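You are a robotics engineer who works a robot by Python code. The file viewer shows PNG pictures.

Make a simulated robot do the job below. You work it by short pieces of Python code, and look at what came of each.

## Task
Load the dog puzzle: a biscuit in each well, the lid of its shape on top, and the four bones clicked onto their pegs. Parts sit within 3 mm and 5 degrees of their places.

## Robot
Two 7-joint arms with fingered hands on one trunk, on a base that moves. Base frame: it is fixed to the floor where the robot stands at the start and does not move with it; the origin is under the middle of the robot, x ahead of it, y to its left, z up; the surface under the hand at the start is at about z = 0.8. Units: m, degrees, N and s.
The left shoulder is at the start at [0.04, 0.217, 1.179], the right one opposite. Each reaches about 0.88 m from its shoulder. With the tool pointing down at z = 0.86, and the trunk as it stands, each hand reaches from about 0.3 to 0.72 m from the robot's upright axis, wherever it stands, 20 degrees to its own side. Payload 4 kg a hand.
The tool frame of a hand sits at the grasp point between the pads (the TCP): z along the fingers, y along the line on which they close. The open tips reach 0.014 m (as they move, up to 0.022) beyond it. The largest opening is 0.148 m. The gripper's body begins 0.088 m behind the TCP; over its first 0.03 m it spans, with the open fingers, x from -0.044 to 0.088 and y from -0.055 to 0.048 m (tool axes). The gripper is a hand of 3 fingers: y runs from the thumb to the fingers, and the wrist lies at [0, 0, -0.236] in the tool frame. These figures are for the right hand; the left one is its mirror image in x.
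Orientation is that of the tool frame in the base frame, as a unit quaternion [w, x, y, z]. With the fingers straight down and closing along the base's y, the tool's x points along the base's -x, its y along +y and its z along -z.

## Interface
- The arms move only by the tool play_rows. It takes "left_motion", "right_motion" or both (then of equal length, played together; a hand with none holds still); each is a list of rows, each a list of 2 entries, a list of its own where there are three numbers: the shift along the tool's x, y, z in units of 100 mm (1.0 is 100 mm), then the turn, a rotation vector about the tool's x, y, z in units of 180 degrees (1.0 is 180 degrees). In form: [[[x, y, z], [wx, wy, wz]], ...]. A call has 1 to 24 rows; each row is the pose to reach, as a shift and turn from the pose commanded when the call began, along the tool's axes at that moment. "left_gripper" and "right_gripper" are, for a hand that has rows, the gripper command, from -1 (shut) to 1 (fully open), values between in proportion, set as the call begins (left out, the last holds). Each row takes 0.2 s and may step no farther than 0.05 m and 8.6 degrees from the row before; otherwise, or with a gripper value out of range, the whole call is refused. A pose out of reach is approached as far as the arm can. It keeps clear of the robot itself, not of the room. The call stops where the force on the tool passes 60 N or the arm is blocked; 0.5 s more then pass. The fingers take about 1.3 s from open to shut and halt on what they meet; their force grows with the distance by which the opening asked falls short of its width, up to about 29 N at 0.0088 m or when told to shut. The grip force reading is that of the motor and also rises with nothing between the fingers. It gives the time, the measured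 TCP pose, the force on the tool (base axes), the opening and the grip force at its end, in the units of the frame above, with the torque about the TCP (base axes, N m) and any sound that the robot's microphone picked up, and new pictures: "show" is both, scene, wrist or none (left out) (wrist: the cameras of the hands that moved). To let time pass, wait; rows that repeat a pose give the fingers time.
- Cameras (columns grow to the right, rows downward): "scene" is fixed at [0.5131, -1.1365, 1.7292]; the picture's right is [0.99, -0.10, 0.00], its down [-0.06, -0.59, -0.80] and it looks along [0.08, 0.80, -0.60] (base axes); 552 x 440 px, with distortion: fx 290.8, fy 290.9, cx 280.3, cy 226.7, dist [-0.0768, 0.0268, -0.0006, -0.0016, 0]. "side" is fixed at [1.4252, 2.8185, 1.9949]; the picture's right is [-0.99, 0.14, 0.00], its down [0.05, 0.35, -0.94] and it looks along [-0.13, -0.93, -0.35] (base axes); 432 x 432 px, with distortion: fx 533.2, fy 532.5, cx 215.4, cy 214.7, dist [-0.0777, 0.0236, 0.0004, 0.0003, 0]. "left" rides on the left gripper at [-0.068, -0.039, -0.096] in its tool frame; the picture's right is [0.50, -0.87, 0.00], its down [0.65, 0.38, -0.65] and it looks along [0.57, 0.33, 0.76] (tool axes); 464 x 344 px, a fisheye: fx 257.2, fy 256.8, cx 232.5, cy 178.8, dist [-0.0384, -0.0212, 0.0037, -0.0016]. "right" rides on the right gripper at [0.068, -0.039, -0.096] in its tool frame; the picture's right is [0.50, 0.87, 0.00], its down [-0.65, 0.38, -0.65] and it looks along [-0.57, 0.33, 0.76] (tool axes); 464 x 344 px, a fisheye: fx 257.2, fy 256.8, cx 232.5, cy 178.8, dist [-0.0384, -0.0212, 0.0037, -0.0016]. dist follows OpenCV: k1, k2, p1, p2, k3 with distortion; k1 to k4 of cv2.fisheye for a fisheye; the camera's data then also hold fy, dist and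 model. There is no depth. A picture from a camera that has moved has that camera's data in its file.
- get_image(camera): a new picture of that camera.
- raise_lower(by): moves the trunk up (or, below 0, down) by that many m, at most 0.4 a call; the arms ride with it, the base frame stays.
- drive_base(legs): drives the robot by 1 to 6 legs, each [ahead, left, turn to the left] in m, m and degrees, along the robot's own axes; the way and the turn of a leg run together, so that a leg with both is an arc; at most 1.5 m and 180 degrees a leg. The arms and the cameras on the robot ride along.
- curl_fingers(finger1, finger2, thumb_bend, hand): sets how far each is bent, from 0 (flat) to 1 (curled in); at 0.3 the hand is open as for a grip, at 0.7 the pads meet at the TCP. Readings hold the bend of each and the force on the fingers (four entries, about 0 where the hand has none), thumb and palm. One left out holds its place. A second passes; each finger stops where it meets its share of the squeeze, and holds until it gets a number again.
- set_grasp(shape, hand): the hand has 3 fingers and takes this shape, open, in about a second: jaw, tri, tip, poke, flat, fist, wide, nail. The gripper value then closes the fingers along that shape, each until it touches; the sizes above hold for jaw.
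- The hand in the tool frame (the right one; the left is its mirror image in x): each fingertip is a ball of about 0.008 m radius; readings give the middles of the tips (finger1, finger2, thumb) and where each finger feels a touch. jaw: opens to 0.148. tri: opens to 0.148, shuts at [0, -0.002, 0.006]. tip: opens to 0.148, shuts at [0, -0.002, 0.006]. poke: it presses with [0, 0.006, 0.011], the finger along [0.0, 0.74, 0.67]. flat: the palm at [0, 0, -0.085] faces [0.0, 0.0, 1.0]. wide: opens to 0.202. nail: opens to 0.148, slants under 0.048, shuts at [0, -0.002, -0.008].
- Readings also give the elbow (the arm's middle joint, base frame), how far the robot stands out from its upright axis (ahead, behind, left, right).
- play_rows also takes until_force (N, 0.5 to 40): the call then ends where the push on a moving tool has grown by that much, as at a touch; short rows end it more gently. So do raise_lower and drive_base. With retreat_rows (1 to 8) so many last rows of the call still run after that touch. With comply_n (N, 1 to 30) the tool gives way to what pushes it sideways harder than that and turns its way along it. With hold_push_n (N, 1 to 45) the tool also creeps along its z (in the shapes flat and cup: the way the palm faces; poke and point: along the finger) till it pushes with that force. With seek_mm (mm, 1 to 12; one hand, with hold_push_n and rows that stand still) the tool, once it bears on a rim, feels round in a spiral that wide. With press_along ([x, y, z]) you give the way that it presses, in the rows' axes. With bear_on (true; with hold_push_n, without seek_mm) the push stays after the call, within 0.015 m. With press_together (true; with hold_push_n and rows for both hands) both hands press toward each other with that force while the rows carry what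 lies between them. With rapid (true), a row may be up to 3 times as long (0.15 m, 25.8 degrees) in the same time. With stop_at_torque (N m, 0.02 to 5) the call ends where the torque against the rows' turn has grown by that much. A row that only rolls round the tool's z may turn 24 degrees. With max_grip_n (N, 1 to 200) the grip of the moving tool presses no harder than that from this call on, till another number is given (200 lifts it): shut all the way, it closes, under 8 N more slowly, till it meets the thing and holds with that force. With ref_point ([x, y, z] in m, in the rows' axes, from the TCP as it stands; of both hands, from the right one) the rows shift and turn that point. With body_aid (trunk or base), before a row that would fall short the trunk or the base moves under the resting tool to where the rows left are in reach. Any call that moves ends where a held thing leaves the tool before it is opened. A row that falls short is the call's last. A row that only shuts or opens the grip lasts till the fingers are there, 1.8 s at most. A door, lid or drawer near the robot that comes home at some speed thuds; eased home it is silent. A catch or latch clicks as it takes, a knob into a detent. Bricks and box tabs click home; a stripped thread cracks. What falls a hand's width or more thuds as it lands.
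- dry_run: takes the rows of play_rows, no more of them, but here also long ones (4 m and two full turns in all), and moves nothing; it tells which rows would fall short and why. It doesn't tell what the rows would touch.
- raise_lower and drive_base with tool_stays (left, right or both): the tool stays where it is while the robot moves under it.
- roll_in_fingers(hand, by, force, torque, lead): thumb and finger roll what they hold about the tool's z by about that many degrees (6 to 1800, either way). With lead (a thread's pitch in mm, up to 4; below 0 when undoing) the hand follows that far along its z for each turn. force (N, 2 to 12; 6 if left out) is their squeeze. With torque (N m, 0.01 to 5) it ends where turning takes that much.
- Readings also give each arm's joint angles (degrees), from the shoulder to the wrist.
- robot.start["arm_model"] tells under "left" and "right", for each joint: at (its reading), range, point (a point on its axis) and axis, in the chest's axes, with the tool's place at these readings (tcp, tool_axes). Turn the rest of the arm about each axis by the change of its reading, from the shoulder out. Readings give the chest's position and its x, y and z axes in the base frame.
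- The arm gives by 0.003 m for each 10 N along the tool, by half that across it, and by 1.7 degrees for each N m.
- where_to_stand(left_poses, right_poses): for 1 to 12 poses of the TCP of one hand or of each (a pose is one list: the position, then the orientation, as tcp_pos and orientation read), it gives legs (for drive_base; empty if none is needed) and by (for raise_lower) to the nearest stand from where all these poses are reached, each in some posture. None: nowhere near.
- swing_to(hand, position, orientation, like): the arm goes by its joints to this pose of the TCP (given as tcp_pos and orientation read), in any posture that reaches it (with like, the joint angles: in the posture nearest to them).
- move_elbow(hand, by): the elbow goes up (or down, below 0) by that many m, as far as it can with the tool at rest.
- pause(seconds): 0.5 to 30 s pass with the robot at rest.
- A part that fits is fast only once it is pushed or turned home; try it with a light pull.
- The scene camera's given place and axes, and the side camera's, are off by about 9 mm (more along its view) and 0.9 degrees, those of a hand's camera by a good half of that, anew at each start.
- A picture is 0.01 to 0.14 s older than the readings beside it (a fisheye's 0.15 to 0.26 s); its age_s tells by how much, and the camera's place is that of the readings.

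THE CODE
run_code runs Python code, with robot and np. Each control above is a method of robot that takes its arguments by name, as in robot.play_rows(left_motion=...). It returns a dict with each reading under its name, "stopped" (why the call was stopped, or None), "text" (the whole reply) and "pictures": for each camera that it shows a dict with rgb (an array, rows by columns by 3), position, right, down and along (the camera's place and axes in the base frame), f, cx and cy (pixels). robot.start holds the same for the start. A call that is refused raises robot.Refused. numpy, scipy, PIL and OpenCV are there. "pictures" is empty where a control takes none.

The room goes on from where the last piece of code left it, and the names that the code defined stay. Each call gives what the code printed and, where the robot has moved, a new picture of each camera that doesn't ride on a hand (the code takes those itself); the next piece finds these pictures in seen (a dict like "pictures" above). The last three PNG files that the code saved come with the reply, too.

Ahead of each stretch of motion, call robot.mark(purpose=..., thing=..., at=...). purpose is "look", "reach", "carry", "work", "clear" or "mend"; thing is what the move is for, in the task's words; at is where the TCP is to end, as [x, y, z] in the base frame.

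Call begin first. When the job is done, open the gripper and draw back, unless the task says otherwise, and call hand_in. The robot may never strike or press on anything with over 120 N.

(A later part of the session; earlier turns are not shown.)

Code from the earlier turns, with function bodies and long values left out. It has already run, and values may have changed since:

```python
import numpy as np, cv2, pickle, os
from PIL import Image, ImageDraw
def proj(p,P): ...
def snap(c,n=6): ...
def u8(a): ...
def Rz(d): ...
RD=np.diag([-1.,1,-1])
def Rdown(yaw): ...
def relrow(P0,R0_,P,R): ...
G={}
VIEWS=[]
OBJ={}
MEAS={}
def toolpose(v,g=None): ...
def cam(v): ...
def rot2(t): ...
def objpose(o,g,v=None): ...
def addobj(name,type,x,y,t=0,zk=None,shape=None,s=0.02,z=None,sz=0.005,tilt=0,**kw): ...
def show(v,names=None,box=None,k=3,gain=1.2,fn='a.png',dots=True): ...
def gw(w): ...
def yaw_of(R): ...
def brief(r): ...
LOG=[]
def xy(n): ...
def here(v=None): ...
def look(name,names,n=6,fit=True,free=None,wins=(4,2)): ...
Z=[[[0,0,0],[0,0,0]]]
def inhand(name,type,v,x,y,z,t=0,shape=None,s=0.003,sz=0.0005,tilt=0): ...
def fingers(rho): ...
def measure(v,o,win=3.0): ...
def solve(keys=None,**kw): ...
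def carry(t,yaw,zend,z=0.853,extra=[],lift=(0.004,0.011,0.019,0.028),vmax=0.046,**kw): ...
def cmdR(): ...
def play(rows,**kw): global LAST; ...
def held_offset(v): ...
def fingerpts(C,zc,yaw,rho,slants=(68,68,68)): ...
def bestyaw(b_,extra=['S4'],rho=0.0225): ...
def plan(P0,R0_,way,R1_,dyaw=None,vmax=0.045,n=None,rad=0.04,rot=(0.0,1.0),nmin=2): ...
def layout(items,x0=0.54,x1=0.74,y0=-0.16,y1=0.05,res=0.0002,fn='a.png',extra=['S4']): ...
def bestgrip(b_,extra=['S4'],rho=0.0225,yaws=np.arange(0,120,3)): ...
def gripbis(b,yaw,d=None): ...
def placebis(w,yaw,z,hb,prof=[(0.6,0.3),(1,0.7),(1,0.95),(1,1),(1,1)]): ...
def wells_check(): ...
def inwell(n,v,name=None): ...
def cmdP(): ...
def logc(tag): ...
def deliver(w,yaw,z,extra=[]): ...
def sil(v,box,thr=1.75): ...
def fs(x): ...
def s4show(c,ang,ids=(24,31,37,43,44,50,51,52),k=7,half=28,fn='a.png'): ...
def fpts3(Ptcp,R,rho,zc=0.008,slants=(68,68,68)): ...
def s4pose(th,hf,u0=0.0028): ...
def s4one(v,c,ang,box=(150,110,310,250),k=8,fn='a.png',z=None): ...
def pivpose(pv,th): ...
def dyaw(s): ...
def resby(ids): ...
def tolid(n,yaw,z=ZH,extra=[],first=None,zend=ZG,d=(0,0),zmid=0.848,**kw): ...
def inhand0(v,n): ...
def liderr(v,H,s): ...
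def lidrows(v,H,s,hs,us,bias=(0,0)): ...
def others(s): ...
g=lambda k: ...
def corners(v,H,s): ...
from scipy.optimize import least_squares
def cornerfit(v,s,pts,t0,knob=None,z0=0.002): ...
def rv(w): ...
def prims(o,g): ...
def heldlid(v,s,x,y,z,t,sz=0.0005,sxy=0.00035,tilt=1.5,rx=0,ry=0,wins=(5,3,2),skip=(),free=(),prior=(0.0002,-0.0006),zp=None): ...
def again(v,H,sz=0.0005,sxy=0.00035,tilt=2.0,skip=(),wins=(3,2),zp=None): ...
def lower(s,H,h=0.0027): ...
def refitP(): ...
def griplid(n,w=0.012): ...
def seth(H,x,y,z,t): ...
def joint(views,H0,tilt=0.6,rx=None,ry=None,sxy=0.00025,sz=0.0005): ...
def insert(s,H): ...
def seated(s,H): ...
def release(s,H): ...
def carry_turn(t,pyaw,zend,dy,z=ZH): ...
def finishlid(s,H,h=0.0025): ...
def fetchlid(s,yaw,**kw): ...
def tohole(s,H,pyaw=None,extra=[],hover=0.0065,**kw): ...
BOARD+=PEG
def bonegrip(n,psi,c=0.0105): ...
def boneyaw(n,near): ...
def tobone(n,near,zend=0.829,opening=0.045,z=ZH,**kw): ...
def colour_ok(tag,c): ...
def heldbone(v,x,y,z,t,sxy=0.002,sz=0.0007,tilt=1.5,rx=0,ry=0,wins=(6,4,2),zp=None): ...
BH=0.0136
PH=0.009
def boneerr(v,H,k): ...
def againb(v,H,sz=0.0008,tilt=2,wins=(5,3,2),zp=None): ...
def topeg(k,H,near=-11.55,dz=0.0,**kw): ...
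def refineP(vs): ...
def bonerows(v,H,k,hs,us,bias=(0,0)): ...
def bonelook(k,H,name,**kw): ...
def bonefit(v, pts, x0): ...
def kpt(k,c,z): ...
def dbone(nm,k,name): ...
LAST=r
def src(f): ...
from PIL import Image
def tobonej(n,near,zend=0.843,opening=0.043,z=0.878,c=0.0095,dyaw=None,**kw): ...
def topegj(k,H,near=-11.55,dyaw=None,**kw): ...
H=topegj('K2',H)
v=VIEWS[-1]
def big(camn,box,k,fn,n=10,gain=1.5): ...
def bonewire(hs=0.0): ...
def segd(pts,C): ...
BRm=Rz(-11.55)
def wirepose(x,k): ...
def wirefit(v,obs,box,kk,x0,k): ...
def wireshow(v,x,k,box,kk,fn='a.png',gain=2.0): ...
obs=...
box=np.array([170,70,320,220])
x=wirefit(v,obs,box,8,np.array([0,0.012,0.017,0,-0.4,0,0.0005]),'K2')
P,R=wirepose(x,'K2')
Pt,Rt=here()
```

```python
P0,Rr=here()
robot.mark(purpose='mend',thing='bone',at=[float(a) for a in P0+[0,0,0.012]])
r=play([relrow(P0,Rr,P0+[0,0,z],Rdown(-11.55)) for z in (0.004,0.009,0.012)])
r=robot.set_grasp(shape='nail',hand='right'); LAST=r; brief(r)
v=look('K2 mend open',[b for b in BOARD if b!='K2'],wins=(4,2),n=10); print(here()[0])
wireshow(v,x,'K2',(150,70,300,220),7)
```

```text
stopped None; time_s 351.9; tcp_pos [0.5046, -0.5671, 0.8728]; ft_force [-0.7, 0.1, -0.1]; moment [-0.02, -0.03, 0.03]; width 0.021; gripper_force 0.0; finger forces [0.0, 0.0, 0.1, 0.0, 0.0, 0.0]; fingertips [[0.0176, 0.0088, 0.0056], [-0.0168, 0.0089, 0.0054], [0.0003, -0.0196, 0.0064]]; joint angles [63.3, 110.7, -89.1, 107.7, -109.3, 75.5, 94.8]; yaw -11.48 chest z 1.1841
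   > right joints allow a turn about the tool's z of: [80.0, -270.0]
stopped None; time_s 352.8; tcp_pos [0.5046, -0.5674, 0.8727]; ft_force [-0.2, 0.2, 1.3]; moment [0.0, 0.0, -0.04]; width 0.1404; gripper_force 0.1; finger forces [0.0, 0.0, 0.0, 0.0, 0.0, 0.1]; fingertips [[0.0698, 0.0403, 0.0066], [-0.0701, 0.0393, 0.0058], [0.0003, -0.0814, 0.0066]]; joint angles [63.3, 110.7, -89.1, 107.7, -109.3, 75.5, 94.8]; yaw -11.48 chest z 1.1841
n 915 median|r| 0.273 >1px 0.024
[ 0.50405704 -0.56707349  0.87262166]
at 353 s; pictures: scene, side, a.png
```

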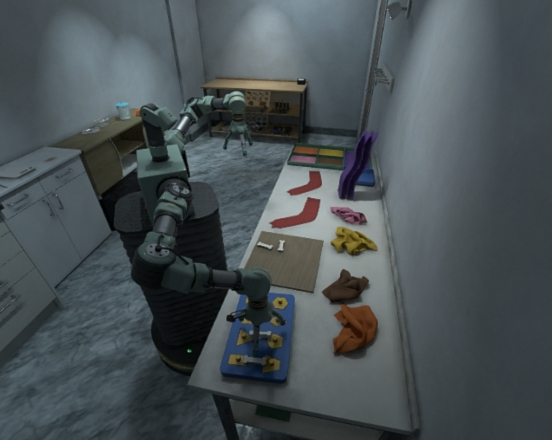

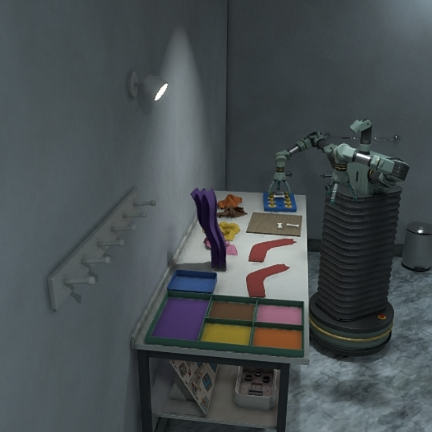

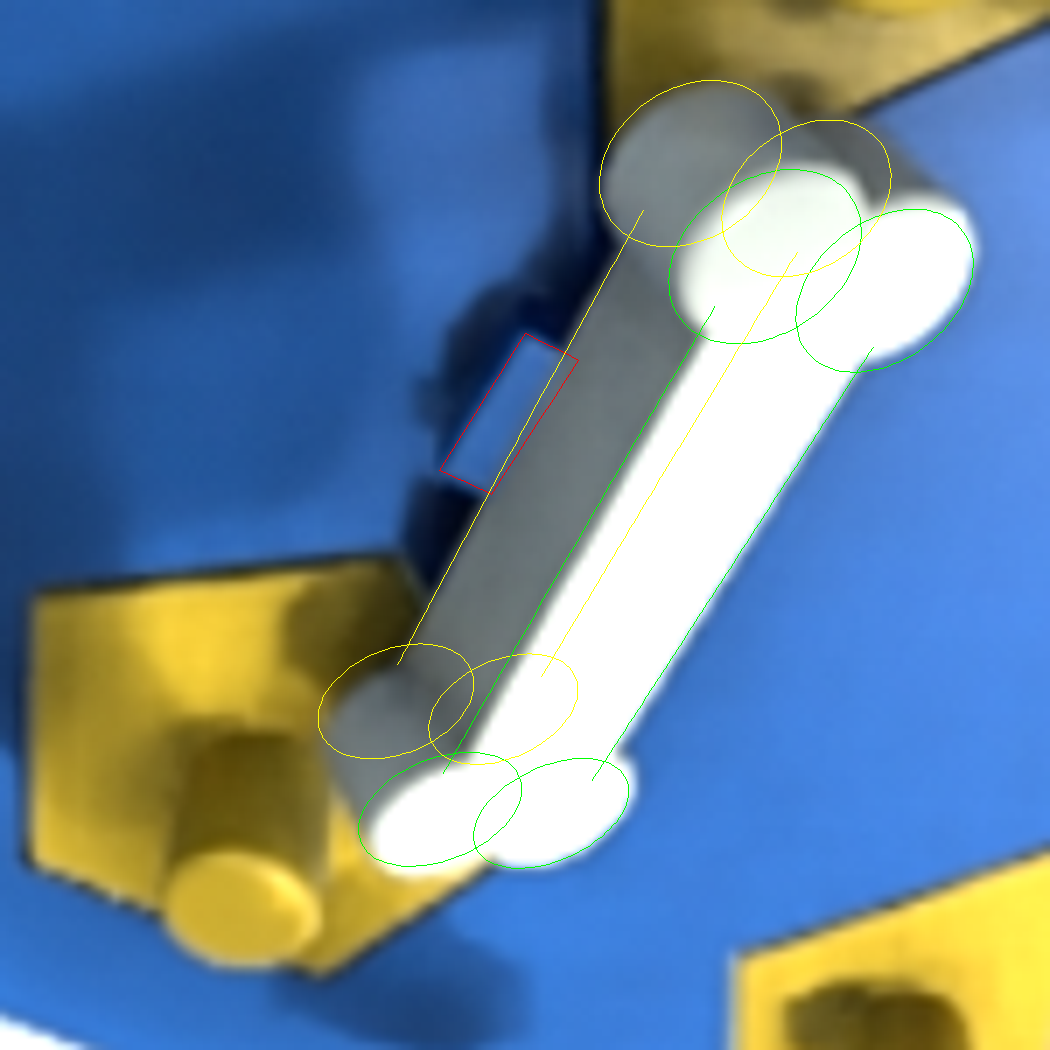

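```python
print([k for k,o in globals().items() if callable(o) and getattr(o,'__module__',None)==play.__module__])
for r in LOG[-32:]:
    print(r['time_s'],r['right_shape'],r['right_width'],r['right_tcp_pos'],r['right_fingertips'],r.get('right_touch'),r['right_finger forces'][:2],r['right_finger forces'][4])
vs=[u for u in VIEWS if u.get('name') and ('N1' in u['name'] or 'K3' in u['name'])]
print([(u['id'],u['name']) for u in vs])
```

```text
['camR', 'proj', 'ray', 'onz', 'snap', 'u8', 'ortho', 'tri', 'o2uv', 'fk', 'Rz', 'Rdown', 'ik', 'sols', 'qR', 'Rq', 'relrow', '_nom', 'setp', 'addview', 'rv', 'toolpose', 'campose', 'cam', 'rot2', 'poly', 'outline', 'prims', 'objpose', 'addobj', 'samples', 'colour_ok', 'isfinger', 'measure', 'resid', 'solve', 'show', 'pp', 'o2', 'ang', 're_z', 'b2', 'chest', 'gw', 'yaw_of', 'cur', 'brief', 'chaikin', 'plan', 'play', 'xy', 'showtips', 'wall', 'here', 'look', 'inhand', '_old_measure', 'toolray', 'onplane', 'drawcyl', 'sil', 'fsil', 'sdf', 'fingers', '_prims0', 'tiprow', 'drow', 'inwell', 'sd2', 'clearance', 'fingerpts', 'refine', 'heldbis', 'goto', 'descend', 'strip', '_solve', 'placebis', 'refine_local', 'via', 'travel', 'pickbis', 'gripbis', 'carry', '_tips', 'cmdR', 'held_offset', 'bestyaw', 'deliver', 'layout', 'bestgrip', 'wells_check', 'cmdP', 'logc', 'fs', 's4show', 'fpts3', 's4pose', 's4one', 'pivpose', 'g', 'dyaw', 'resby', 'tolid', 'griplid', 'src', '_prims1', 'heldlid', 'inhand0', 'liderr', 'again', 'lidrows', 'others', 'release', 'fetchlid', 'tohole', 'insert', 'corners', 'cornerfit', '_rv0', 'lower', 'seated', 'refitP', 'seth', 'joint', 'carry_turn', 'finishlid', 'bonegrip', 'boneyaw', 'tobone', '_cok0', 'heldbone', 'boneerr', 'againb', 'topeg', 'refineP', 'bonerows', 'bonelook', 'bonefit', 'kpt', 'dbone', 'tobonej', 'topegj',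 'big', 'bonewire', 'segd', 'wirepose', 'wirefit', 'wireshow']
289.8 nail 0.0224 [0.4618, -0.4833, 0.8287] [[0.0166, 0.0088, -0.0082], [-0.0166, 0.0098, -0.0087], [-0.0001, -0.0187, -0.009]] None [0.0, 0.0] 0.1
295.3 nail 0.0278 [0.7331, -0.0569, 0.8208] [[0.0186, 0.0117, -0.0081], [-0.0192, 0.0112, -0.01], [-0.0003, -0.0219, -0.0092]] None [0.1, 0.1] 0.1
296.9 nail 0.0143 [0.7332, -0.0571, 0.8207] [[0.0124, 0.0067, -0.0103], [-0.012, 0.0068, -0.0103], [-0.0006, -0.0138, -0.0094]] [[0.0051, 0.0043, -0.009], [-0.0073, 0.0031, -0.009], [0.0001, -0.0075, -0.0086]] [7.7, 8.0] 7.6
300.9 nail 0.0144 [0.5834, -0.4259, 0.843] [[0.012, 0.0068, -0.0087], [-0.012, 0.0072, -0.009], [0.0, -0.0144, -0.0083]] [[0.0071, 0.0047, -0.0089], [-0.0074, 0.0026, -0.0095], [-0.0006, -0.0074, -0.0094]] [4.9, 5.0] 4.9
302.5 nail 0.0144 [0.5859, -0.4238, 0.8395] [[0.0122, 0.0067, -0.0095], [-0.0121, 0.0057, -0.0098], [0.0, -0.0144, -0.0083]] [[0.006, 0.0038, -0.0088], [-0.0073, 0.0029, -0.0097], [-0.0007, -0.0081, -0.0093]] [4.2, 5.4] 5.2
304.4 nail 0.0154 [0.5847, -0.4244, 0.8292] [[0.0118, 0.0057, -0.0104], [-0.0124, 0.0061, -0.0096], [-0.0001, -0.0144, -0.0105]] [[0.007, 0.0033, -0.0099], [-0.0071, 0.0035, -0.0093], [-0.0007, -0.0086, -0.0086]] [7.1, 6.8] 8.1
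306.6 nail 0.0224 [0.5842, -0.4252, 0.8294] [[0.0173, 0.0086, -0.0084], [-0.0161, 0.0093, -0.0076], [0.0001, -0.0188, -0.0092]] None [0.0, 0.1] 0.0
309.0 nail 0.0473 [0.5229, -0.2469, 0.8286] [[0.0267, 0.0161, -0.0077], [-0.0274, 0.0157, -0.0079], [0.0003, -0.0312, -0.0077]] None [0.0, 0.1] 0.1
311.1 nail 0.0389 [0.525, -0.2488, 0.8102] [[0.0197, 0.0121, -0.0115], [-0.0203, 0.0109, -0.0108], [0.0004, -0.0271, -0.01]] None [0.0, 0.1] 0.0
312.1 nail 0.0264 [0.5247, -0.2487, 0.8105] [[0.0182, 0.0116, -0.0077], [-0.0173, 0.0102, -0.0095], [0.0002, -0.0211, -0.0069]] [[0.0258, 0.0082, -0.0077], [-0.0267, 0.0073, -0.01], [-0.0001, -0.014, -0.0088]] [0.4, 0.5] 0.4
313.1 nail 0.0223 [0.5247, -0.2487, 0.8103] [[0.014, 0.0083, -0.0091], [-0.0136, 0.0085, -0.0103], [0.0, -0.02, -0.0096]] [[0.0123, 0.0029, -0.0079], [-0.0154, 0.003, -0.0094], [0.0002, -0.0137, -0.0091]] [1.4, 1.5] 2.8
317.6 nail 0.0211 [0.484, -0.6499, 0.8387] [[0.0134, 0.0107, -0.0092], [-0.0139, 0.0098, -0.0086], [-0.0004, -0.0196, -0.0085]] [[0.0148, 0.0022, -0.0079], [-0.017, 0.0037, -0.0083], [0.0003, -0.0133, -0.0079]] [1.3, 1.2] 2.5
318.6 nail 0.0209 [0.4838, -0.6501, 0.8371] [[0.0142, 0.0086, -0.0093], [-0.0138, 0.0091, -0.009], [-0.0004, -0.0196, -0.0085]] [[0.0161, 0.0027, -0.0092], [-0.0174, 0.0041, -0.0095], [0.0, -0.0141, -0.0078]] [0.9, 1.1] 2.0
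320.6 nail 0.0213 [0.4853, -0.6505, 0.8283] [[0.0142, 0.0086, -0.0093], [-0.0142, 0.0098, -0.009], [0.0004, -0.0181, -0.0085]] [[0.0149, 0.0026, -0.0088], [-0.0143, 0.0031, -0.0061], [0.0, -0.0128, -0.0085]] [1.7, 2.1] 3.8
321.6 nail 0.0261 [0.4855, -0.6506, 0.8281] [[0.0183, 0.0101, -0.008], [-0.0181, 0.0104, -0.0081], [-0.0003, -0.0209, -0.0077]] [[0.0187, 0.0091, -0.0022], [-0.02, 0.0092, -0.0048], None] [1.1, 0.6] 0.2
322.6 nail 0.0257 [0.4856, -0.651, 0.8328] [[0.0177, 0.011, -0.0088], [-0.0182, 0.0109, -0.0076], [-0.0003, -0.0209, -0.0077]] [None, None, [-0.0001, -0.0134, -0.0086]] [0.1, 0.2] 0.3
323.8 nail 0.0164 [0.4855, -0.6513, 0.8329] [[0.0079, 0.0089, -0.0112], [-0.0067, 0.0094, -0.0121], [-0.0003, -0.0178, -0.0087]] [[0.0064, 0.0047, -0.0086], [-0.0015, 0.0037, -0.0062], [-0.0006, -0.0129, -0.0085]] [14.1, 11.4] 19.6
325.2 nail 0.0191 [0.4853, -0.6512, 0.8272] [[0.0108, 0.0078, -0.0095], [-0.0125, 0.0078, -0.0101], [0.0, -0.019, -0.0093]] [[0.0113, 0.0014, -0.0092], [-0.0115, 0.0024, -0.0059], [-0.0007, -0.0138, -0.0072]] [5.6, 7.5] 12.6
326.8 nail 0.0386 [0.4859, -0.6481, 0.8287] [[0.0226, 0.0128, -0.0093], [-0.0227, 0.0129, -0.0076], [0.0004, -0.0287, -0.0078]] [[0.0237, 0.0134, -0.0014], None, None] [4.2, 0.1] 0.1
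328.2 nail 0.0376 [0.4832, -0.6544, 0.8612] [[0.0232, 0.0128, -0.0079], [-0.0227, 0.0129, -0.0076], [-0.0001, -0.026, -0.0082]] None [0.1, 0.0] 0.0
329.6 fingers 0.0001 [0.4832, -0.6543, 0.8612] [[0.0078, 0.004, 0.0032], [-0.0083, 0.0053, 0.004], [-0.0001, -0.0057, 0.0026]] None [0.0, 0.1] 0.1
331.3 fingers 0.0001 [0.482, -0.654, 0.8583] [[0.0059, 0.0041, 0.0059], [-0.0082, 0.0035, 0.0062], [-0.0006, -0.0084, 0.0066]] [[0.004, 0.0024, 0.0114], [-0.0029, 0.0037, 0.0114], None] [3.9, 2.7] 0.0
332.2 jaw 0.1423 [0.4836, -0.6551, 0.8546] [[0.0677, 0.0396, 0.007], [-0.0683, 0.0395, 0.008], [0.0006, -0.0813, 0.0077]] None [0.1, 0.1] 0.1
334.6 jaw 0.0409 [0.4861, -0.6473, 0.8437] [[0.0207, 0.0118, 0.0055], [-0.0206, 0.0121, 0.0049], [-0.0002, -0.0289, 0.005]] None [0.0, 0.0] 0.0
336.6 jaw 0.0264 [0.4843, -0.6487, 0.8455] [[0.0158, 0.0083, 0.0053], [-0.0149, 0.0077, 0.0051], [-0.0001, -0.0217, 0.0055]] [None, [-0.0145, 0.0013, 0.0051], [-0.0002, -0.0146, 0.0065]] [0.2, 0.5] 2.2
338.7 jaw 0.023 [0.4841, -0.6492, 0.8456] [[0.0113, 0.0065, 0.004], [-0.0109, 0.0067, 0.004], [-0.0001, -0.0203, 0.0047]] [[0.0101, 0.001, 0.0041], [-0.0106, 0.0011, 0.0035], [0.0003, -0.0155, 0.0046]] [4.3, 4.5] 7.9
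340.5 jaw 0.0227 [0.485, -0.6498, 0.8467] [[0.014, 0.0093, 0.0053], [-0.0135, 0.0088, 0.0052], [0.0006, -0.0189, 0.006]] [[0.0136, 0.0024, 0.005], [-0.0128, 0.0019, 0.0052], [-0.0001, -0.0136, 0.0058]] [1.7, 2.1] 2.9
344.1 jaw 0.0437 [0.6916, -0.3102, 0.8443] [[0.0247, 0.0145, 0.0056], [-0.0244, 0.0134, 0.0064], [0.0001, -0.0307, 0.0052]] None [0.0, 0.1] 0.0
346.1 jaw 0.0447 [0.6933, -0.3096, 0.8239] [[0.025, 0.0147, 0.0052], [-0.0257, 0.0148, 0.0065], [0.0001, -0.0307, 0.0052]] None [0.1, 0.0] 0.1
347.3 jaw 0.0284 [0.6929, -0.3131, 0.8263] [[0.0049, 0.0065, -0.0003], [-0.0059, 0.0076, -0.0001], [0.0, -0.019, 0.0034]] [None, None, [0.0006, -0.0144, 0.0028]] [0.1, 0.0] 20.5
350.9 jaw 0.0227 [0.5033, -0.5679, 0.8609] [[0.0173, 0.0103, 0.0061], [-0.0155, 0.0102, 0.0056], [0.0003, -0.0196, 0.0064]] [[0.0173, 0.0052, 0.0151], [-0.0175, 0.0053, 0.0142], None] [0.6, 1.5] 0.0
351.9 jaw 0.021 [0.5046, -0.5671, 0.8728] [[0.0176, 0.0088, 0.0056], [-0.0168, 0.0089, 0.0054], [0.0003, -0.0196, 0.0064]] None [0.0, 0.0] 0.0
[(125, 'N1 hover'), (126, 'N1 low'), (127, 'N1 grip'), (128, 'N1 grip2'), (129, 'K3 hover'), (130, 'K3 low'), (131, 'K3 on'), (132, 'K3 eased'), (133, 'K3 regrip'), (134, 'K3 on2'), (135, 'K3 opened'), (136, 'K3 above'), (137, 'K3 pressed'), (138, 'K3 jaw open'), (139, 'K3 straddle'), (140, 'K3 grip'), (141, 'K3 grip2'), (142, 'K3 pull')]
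at 353 s; pictures: none, as the robot has not moved
```

```python
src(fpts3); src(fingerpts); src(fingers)
show(VIEWS[[u['id'] for u in VIEWS].index(125)],[],None,3,gain=1.4,fn='b.png')
for n in BOARD:
    q=(np.r_[xy(n)-xy('K2'),0]@BRm)[:2]*1000; print(n,q.round(1))
print({k:round(G[k],4) for k in G if k.startswith('kf') or k.startswith('kn') or k.startswith('lid')})
```

```text
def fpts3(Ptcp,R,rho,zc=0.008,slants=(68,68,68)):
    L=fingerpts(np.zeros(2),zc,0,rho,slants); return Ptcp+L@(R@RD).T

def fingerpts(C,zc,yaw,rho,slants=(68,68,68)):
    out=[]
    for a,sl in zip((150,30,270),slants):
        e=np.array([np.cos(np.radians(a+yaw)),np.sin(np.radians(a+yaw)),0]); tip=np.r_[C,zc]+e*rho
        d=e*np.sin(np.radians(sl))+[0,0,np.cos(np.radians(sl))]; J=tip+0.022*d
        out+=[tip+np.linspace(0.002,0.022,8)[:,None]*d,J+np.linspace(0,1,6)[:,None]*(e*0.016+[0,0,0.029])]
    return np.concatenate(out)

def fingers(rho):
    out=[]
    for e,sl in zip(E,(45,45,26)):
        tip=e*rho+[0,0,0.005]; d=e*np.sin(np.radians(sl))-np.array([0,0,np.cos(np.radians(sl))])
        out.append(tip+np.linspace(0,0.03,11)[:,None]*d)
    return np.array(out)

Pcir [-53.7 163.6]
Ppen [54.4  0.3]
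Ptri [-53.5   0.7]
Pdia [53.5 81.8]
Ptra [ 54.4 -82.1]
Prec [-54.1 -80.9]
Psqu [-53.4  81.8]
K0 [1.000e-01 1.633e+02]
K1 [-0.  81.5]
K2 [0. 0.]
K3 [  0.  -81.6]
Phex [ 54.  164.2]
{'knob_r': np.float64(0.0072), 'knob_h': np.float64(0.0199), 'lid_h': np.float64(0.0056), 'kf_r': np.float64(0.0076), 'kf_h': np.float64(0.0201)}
at 353 s; pictures: b.png
```

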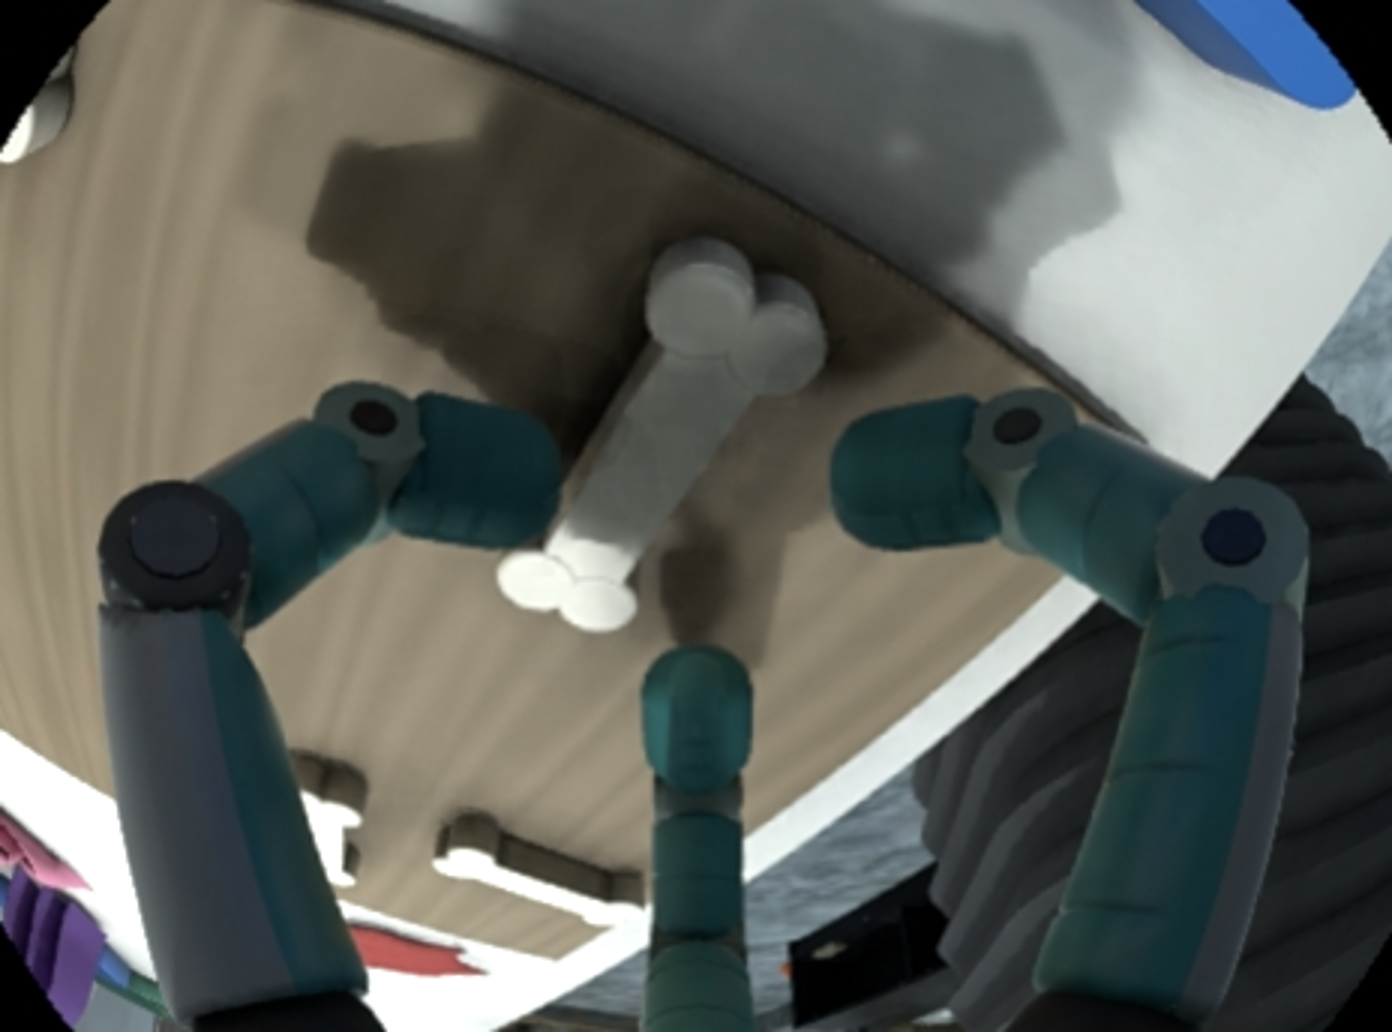

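```python
r=robot.set_grasp(shape='jaw',hand='right'); LAST=r
v=look('K2 mend jaw',[b for b in BOARD if b!='K2'],wins=(4,2),n=6); P0,Rr=here()
B0=np.r_[xy('K2'),G['z_board']]
def bp(a,c,z): return B0+BRm@np.array([a,c,z])/1000
print(((P0-B0)@BRm*1000).round(1))
rt=30.4
path=[(3,12,44.5),(3,18,44),(3,21,42.5),(3,22.5,38),(3,23,32),(3,23.5,27.5)]+[(3,c+rt,h+13.5) for c,h in [(-4,12),(-0.5,11.7),(3,11.5),(6,11),(9,9),(12,6),(15,3),(16.5,1.6),(16.5,1.6)]]
robot.mark(purpose='mend',thing='bone',at=[float(a) for a in bp(*path[-1])])
rows=[relrow(P0,Rr,bp(*q),Rdown(-10)) for q in path]
print(robot.dry_run(right_motion=rows)['text'])
r=play(rows,right_gripper=gw(0.044),until_force=3)
v=look('K2 swept',[b for b in BOARD if b!='K2'],wins=(4,2),n=8); print(((here()[0]-B0)@BRm*1000).round(1))
show(v,['K2'],(120,40,345,250),5,gain=1.6,fn='a.png')
```

```text
n 897 median|r| 0.269 >1px 0.026
[ 2.7  7.8 44.6]
every row is in reach
right fingertips at the last pose, as now bent (base frame): [[0.45, -0.476, 0.838], [0.589, -0.502, 0.838], [0.498, -0.61, 0.839]]
stopped None; time_s 357.2; tcp_pos [0.5118, -0.5293, 0.8436]; ft_force [-0.4, -0.1, -0.4]; moment [-0.02, 0.0, 0.02]; width 0.0434; gripper_force 0.1; finger forces [0.1, 0.0, 0.0, 0.0, 0.1, 0.0]; fingertips [[0.0265, 0.0149, 0.0058], [-0.0263, 0.0148, 0.0062], [-0.0007, -0.0298, 0.0056]]; joint angles [62.2, 106.3, -91.5, 111.7, -113.1, 71.6, 104.1]; yaw -10.10 chest z 1.1841
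   > right joints allow a turn about the tool's z of: [70.0, -280.0]
n 932 median|r| 0.235 >1px 0.02
[ 3.1 46.7 16.7]
at 357 s; pictures: scene, side, a.png
```

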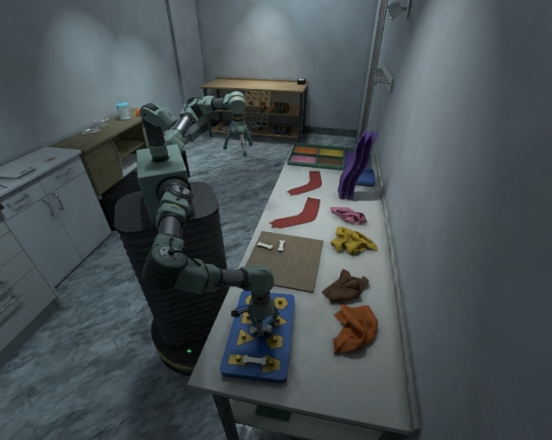

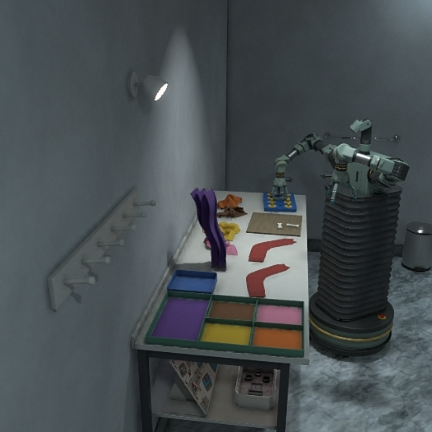

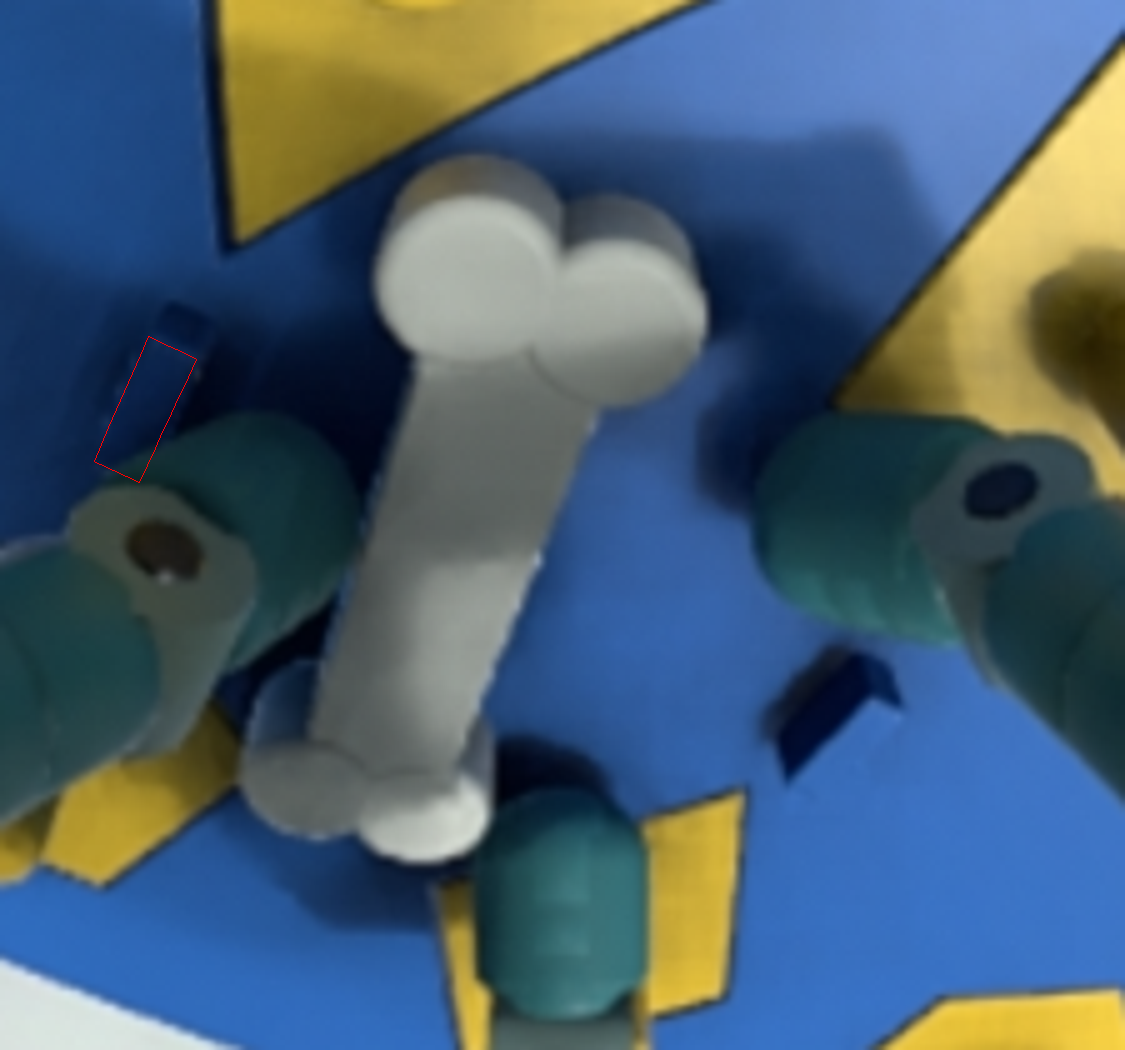

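```python
obs={(-1,-1,'t'):[(378,280),(400,225),(465,195),(530,220),(400,345),(470,360)],
(-1,1,'t'):[(580,250),(640,242),(695,280),(705,330),(670,390),(620,406),(560,385)],
(1,-1,'t'):[(243,775),(270,745),(270,820),(320,838)],
(1,1,'t'):[(360,820),(380,850),(420,862),(470,845),(488,810)],
(0,-1,'t'):[(415,375),(365,550),(312,735)],
(0,1,'t'):[(597,415),(540,560),(465,760)],
(-1,-1,'b'):[(420,175),(480,155),(540,180)],(-1,1,'b'):[(620,195),(670,215)]}
box=np.array([120,40,345,250])
x=wirefit(v,obs,box,5,np.array([0,0.031,0.0136,0.15,0,0,0.0]),'K2')
P,R=wirepose(x,'K2')
addobj('D2','bone',P[0],P[1],-11.55+np.degrees(x[3]),None,s=0.002,z=G['z_board']+BH,sz=0.0004,tilt=0.5)
for win in (4,2):
    if measure(v,OBJ['D2'],win): solve([(v['id'],'D2')],free=lambda u:u.startswith('D2.'),verbose=(win==2))
boneerr(v,'D2','K2'); print(inhand0(v,'D2'))
show(v,['D2'],tuple(box),5,gain=1.6,fn='a.png')
```

```text
top centre (along,across,up) mm [ 0.5 32.2 13.7] yaw,roll,pitch [12.6 -0.3 -0.6] hs 0.2 rms 0.67
n 222 median|r| 0.181 >1px 0.032
bone error along/across mm [ 0.47 31.65] deg 12.17 bottom over board 0.5 lean along/across [-0.6  0.7]
(array([-0.00316433, -0.0148485 , -0.00255365]), np.float64(10.58050878266266))
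at 357 s; pictures: a.png
```

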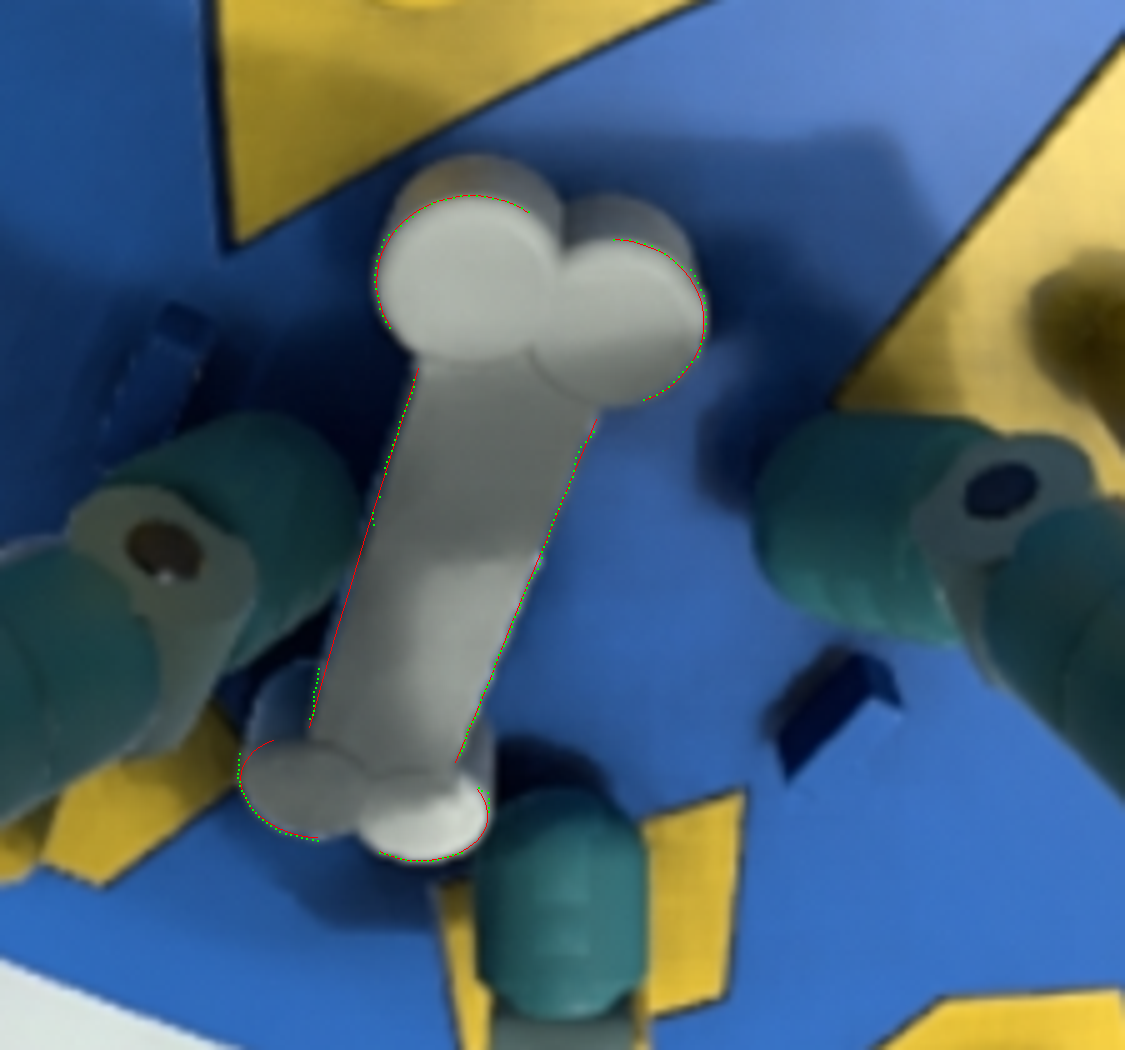

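```python
P0,Rr=here(); psi=boneyaw('D2',0); t=np.r_[bonegrip('D2',psi,0.0095),G['D2.z']+0.0016]
robot.mark(purpose='mend',thing='bone',at=[float(a) for a in t])
rows=[relrow(P0,Rr,P0+(t-P0)*u,Rdown(yaw_of(Rr)+(psi-yaw_of(Rr))*u)) for u in (0.5,1.0)]
r=play(rows,right_gripper=gw(0.035))
v=look('K2 squared',[b for b in BOARD if b!='K2'],wins=(4,2),n=8)
for kk in [kk for kk in MEAS if kk[1]=='D2']: MEAS.pop(kk)
for win in (5,3,2):
    if measure(v,OBJ['D2'],win): solve([(v['id'],'D2')],free=lambda u:u.startswith('D2.'),verbose=(win==2))
boneerr(v,'D2','K2'); print(inhand0(v,'D2'),here()[0][2]-G['z_board'])
show(v,['D2'],tuple(box),5,gain=1.6,fn='a.png')
```

```text
stopped None; time_s 358.2; tcp_pos [0.5058, -0.5328, 0.8434]; ft_force [0.6, -0.6, 0.4]; moment [-0.01, 0.0, -0.02]; width 0.0314; gripper_force 6.8; finger forces [1.5, 1.2, 0.0, 0.0, 2.5, 0.0]; fingertips [[0.0136, 0.008, 0.0031], [-0.0135, 0.0094, 0.0021], [-0.0006, -0.0202, 0.0043]]; joint angles [60.6, 107.3, -91.3, 112.3, -113.0, 69.6, 94.0]; yaw 0.69 chest z 1.1841
   > right_touch: [[0.0123, 0.0023, 0.0027], [-0.0133, 0.0021, 0.0014], [0.0004, -0.0137, 0.0038]]
   > right joints allow a turn about the tool's z of: [80.0, -270.0]
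n 884 median|r| 0.242 >1px 0.038
n 35 median|r| 0.846 >1px 0.457
bone error along/across mm [ 1.01 32.04] deg 11.31 bottom over board -0.7 lean along/across [1.1 0.3]
(array([ 0.00078735, -0.01035107, -0.00205808]), np.float64(-0.6572280478975518)) 0.014950577822253175
at 358 s; pictures: scene, side, a.png
```

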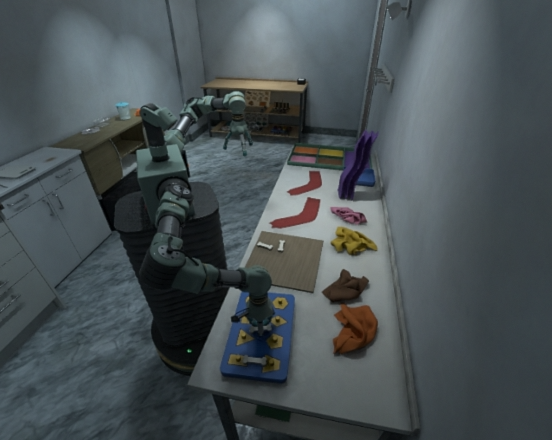

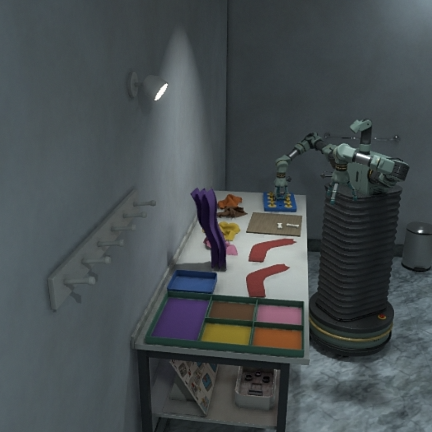

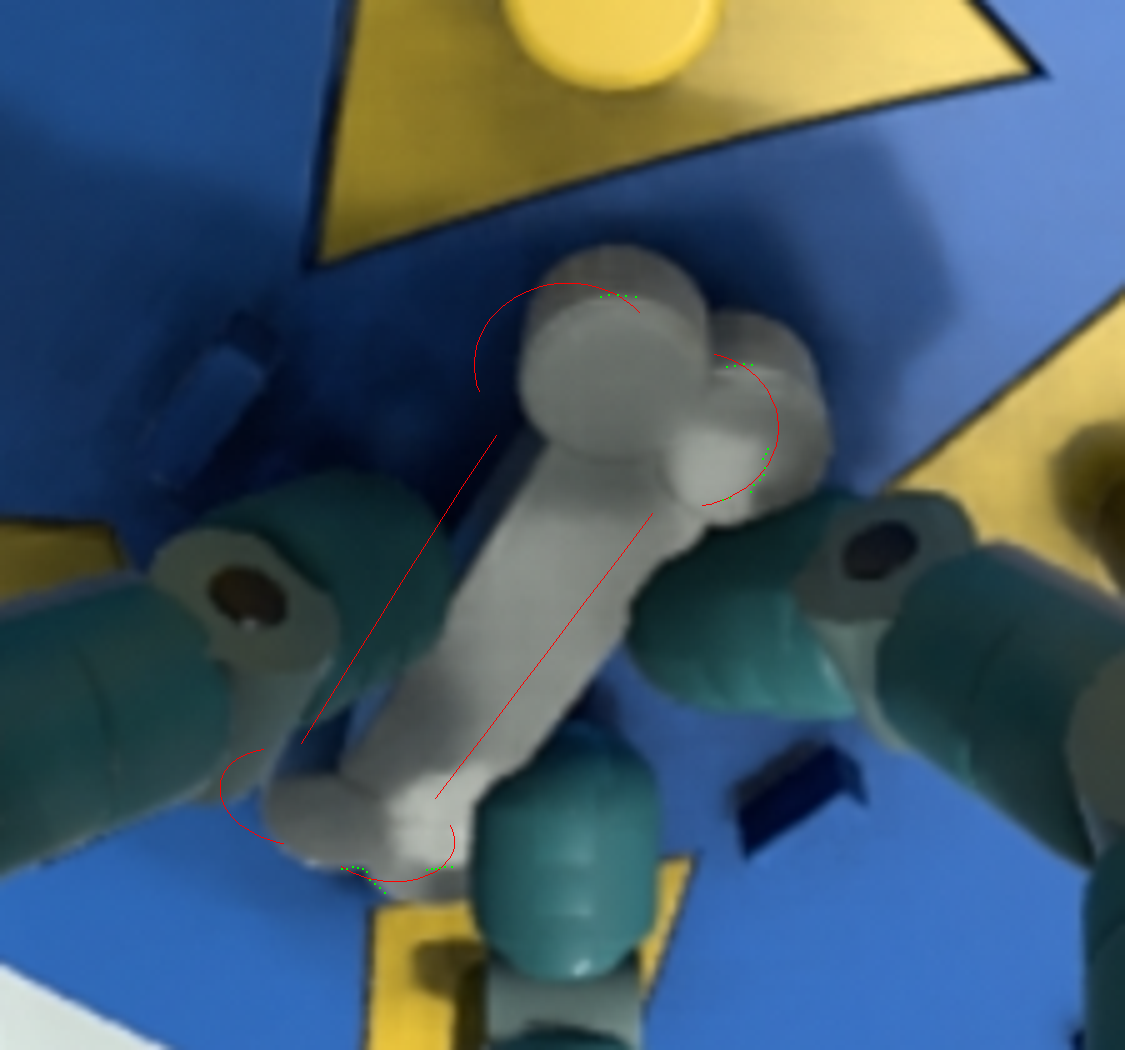

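```python
def fitD(v,nm,wins=(5,3,2),q=None):
    for kk in [kk for kk in MEAS if kk[1]==nm]: MEAS.pop(kk)
    if q is not None:
        P,R=toolpose(v); Q=P+R@RD@np.array([q[0],q[1],0]); addobj(nm,'bone',Q[0],Q[1],yaw_of(R)+q[2],None,s=0.002,z=G['z_board']+BH+0.0003,sz=0.001,tilt=1.5)
    for win in wins:
        if measure(v,OBJ[nm],win): solve([(v['id'],nm)],free=lambda u:u.startswith(nm+'.'),verbose=(win==wins[-1]))
    print(inhand0(v,nm),'tcp over board',round((here()[0][2]-G['z_board'])*1000,1))
fitD(v,'D2',q=(0,-0.006,0)); boneerr(v,'D2','K2')
r=play(Z,right_gripper=gw(0.039))
r=play(Z*2,right_gripper=gw(0.0258))
v=look('K2 touch',[b for b in BOARD if b!='K2'],wins=(4,2),n=8)
fitD(v,'D2',q=(0,-0.0065,0)); boneerr(v,'D2','K2')
show(v,['D2'],tuple(box),5,gain=1.6,fn='a.png')
```

```text
n 141 median|r| 0.191 >1px 0.014
(array([-0.0012088 , -0.00609335,  0.00056436]), np.float64(0.9737689673338137)) tcp over board 15.0
bone error along/across mm [-1.65 35.66] deg 12.93 bottom over board 1.9 lean along/across [0.4 0.8]
stopped None; time_s 359.4; tcp_pos [0.5059, -0.533, 0.8434]; ft_force [-1.1, 0.0, 0.3]; moment [-0.02, -0.01, 0.02]; width 0.0388; gripper_force 0.0; finger forces [0.0, 0.0, 0.0, 0.0, 0.0, 0.1]; fingertips [[0.022, 0.012, 0.0046], [-0.0219, 0.0132, 0.0051], [0.0005, -0.0266, 0.0059]]; joint angles [60.6, 107.3, -91.3, 112.3, -113.0, 69.6, 94.1]; yaw 0.69 chest z 1.1841
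   > left_mean force: [-0.15, 0.1, 0.34]
   > right_mean force: [-0.02, -0.02, 0.0]
   > right joints allow a turn about the tool's z of: [80.0, -270.0]
stopped None; time_s 360.8; tcp_pos [0.506, -0.5329, 0.8433]; ft_force [0.0, -0.2, -0.3]; moment [0.02, 0.01, -0.02]; width 0.0247; gripper_force 2.6; finger forces [1.5, 1.4, 0.0, 0.1, 3.3, 0.0]; fingertips [[0.0124, 0.0078, 0.0044], [-0.0125, 0.0077, 0.0046], [0.0001, -0.02, 0.0049]]; joint angles [60.6, 107.3, -91.3, 112.3, -113.0, 69.6, 94.1]; yaw 0.69 chest z 1.1841
   > left_mean force: [-0.04, 0.07, -0.03]
   > right_mean force: [-0.07, -0.08, 0.0]
   > right_touch: [[0.0132, 0.0017, 0.0065], [-0.014, 0.0031, 0.0047], [0.0012, -0.0131, 0.0048]]
   > right joints allow a turn about the tool's z of: [80.0, -270.0]
n 886 median|r| 0.23 >1px 0.025
n 114 median|r| 0.198 >1px 0.026
(array([-0.00085147, -0.00562395,  0.00102555]), np.float64(0.32816194589073056)) tcp over board 14.9
bone error along/across mm [-1.26 36.1 ] deg 12.62 bottom over board 2.3 lean along/across [-1.  -0.1]
at 361 s; pictures: scene, side, a.png
```

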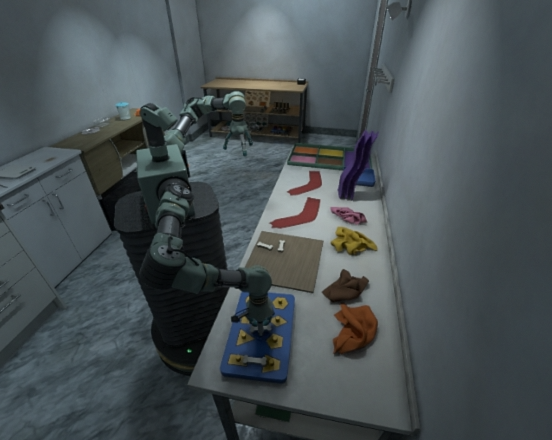

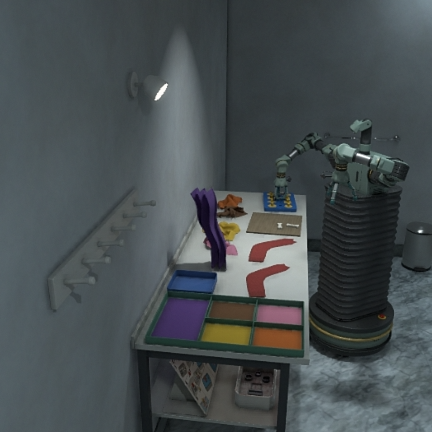

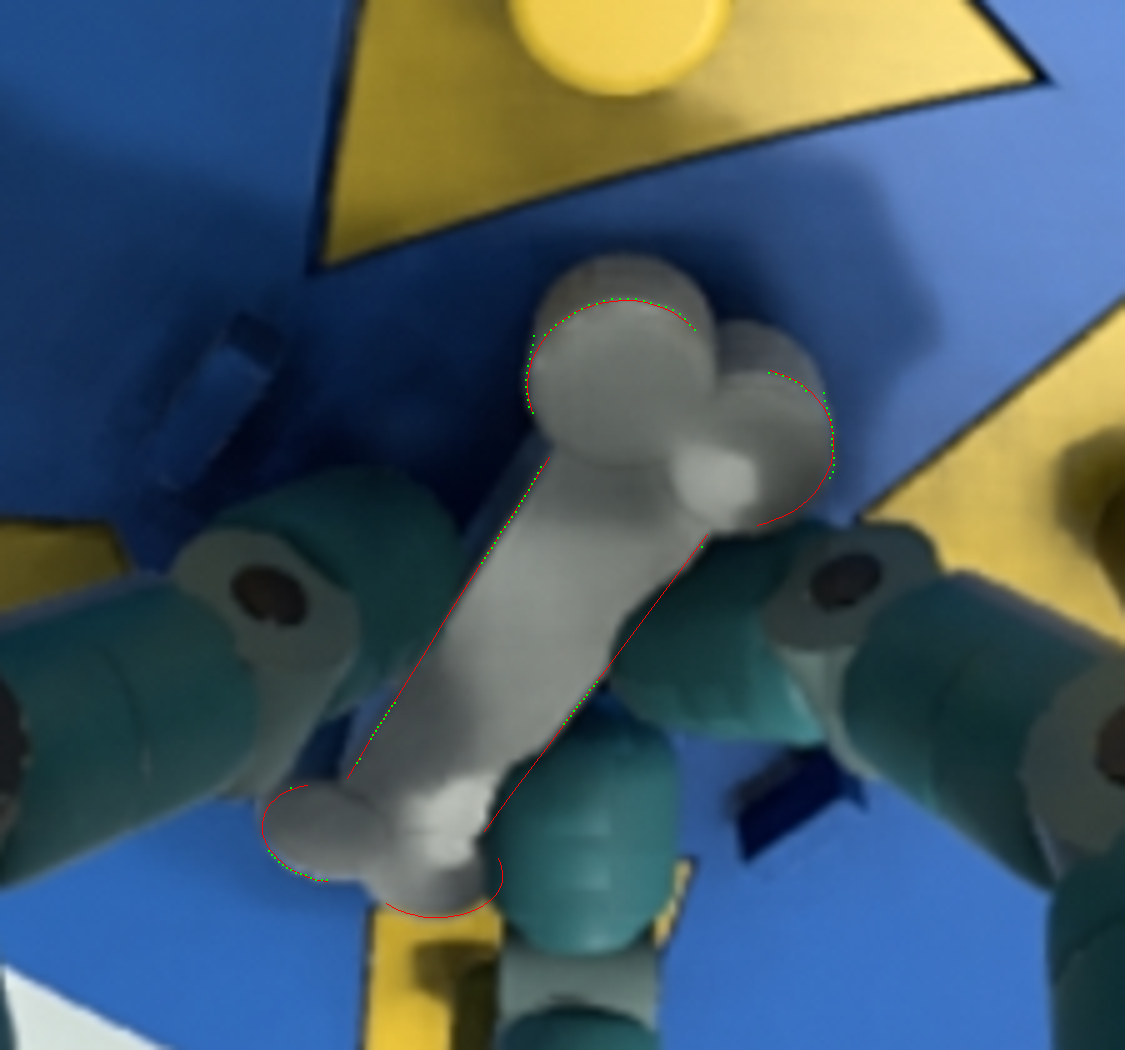

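```python
q,tt=inhand0(v,'D2')
H=heldbone(v,q[0],q[1],q[2],tt,sz=0.001,wins=(3,2))
g=lambda s:G[H+'.'+s]; pyaw=-11.55-np.degrees(g('t')); P0,Rr=here()
t=xy('K2')-rot2(np.radians(pyaw))@np.array([g('x'),g('y')]); zend=G['z_board']+PH+0.004+BH-g('z')
robot.mark(purpose='carry',thing='bone',at=[float(t[0]),float(t[1]),0.842])
y0=yaw_of(Rr)
path=[(0,0.004),(0,0.010),(0.12,0.0145),(0.45,0.016),(0.8,0.015),(1,zend-P0[2]),(1,zend-P0[2])]
rows=[relrow(P0,Rr,np.r_[P0[:2]+(t-P0[:2])*u,P0[2]+dz],Rdown(y0+(pyaw-y0)*u)) for u,dz in path]; print(zend-P0[2])
r=play(rows)
H=bonelook('K2',H,'hover2'); v=VIEWS[-1]
show(v,[H,'K2'],tuple(box),5,gain=1.6,fn='a.png')
```

```text
n 112 median|r| 0.187 >1px 0.027
HN69 x=-1.02 y=-5.71 z=1.30 t=0.36 rx=-0.18 ry=-0.51
0.010421767180088914
stopped None; time_s 362.8; tcp_pos [0.5023, -0.5702, 0.8535]; ft_force [0.3, 0.1, -1.1]; moment [0.02, 0.01, -0.03]; width 0.025; gripper_force 0.3; finger forces [0.3, 0.3, 0.0, 0.1, 0.6, 0.0]; fingertips [[0.0158, 0.0101, 0.0048], [-0.0166, 0.0105, 0.006], [-0.0002, -0.0184, 0.0048]]; joint angles [62.8, 109.6, -92.1, 106.5, -108.5, 71.6, 96.2]; yaw -11.82 chest z 1.1832
   > right_touch: [[0.0182, 0.0045, 0.0052], -, [0.0005, -0.012, 0.006]]
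   > right joints allow a turn about the tool's z of: [80.0, -270.0]
n 984 median|r| 0.253 >1px 0.013
n 129 median|r| 0.206 >1px 0.047
HN70 x=-1.90 y=-4.53 z=-1.14 t=1.05 rx=-5.66 ry=0.90
bone error along/across mm [-0.76 -0.16] deg 0.7 bottom over board 10.4 lean along/across [1.1 5.4]
[ 0.5023915  -0.56889379  0.85315696]
at 363 s; pictures: scene, side, a.png
```

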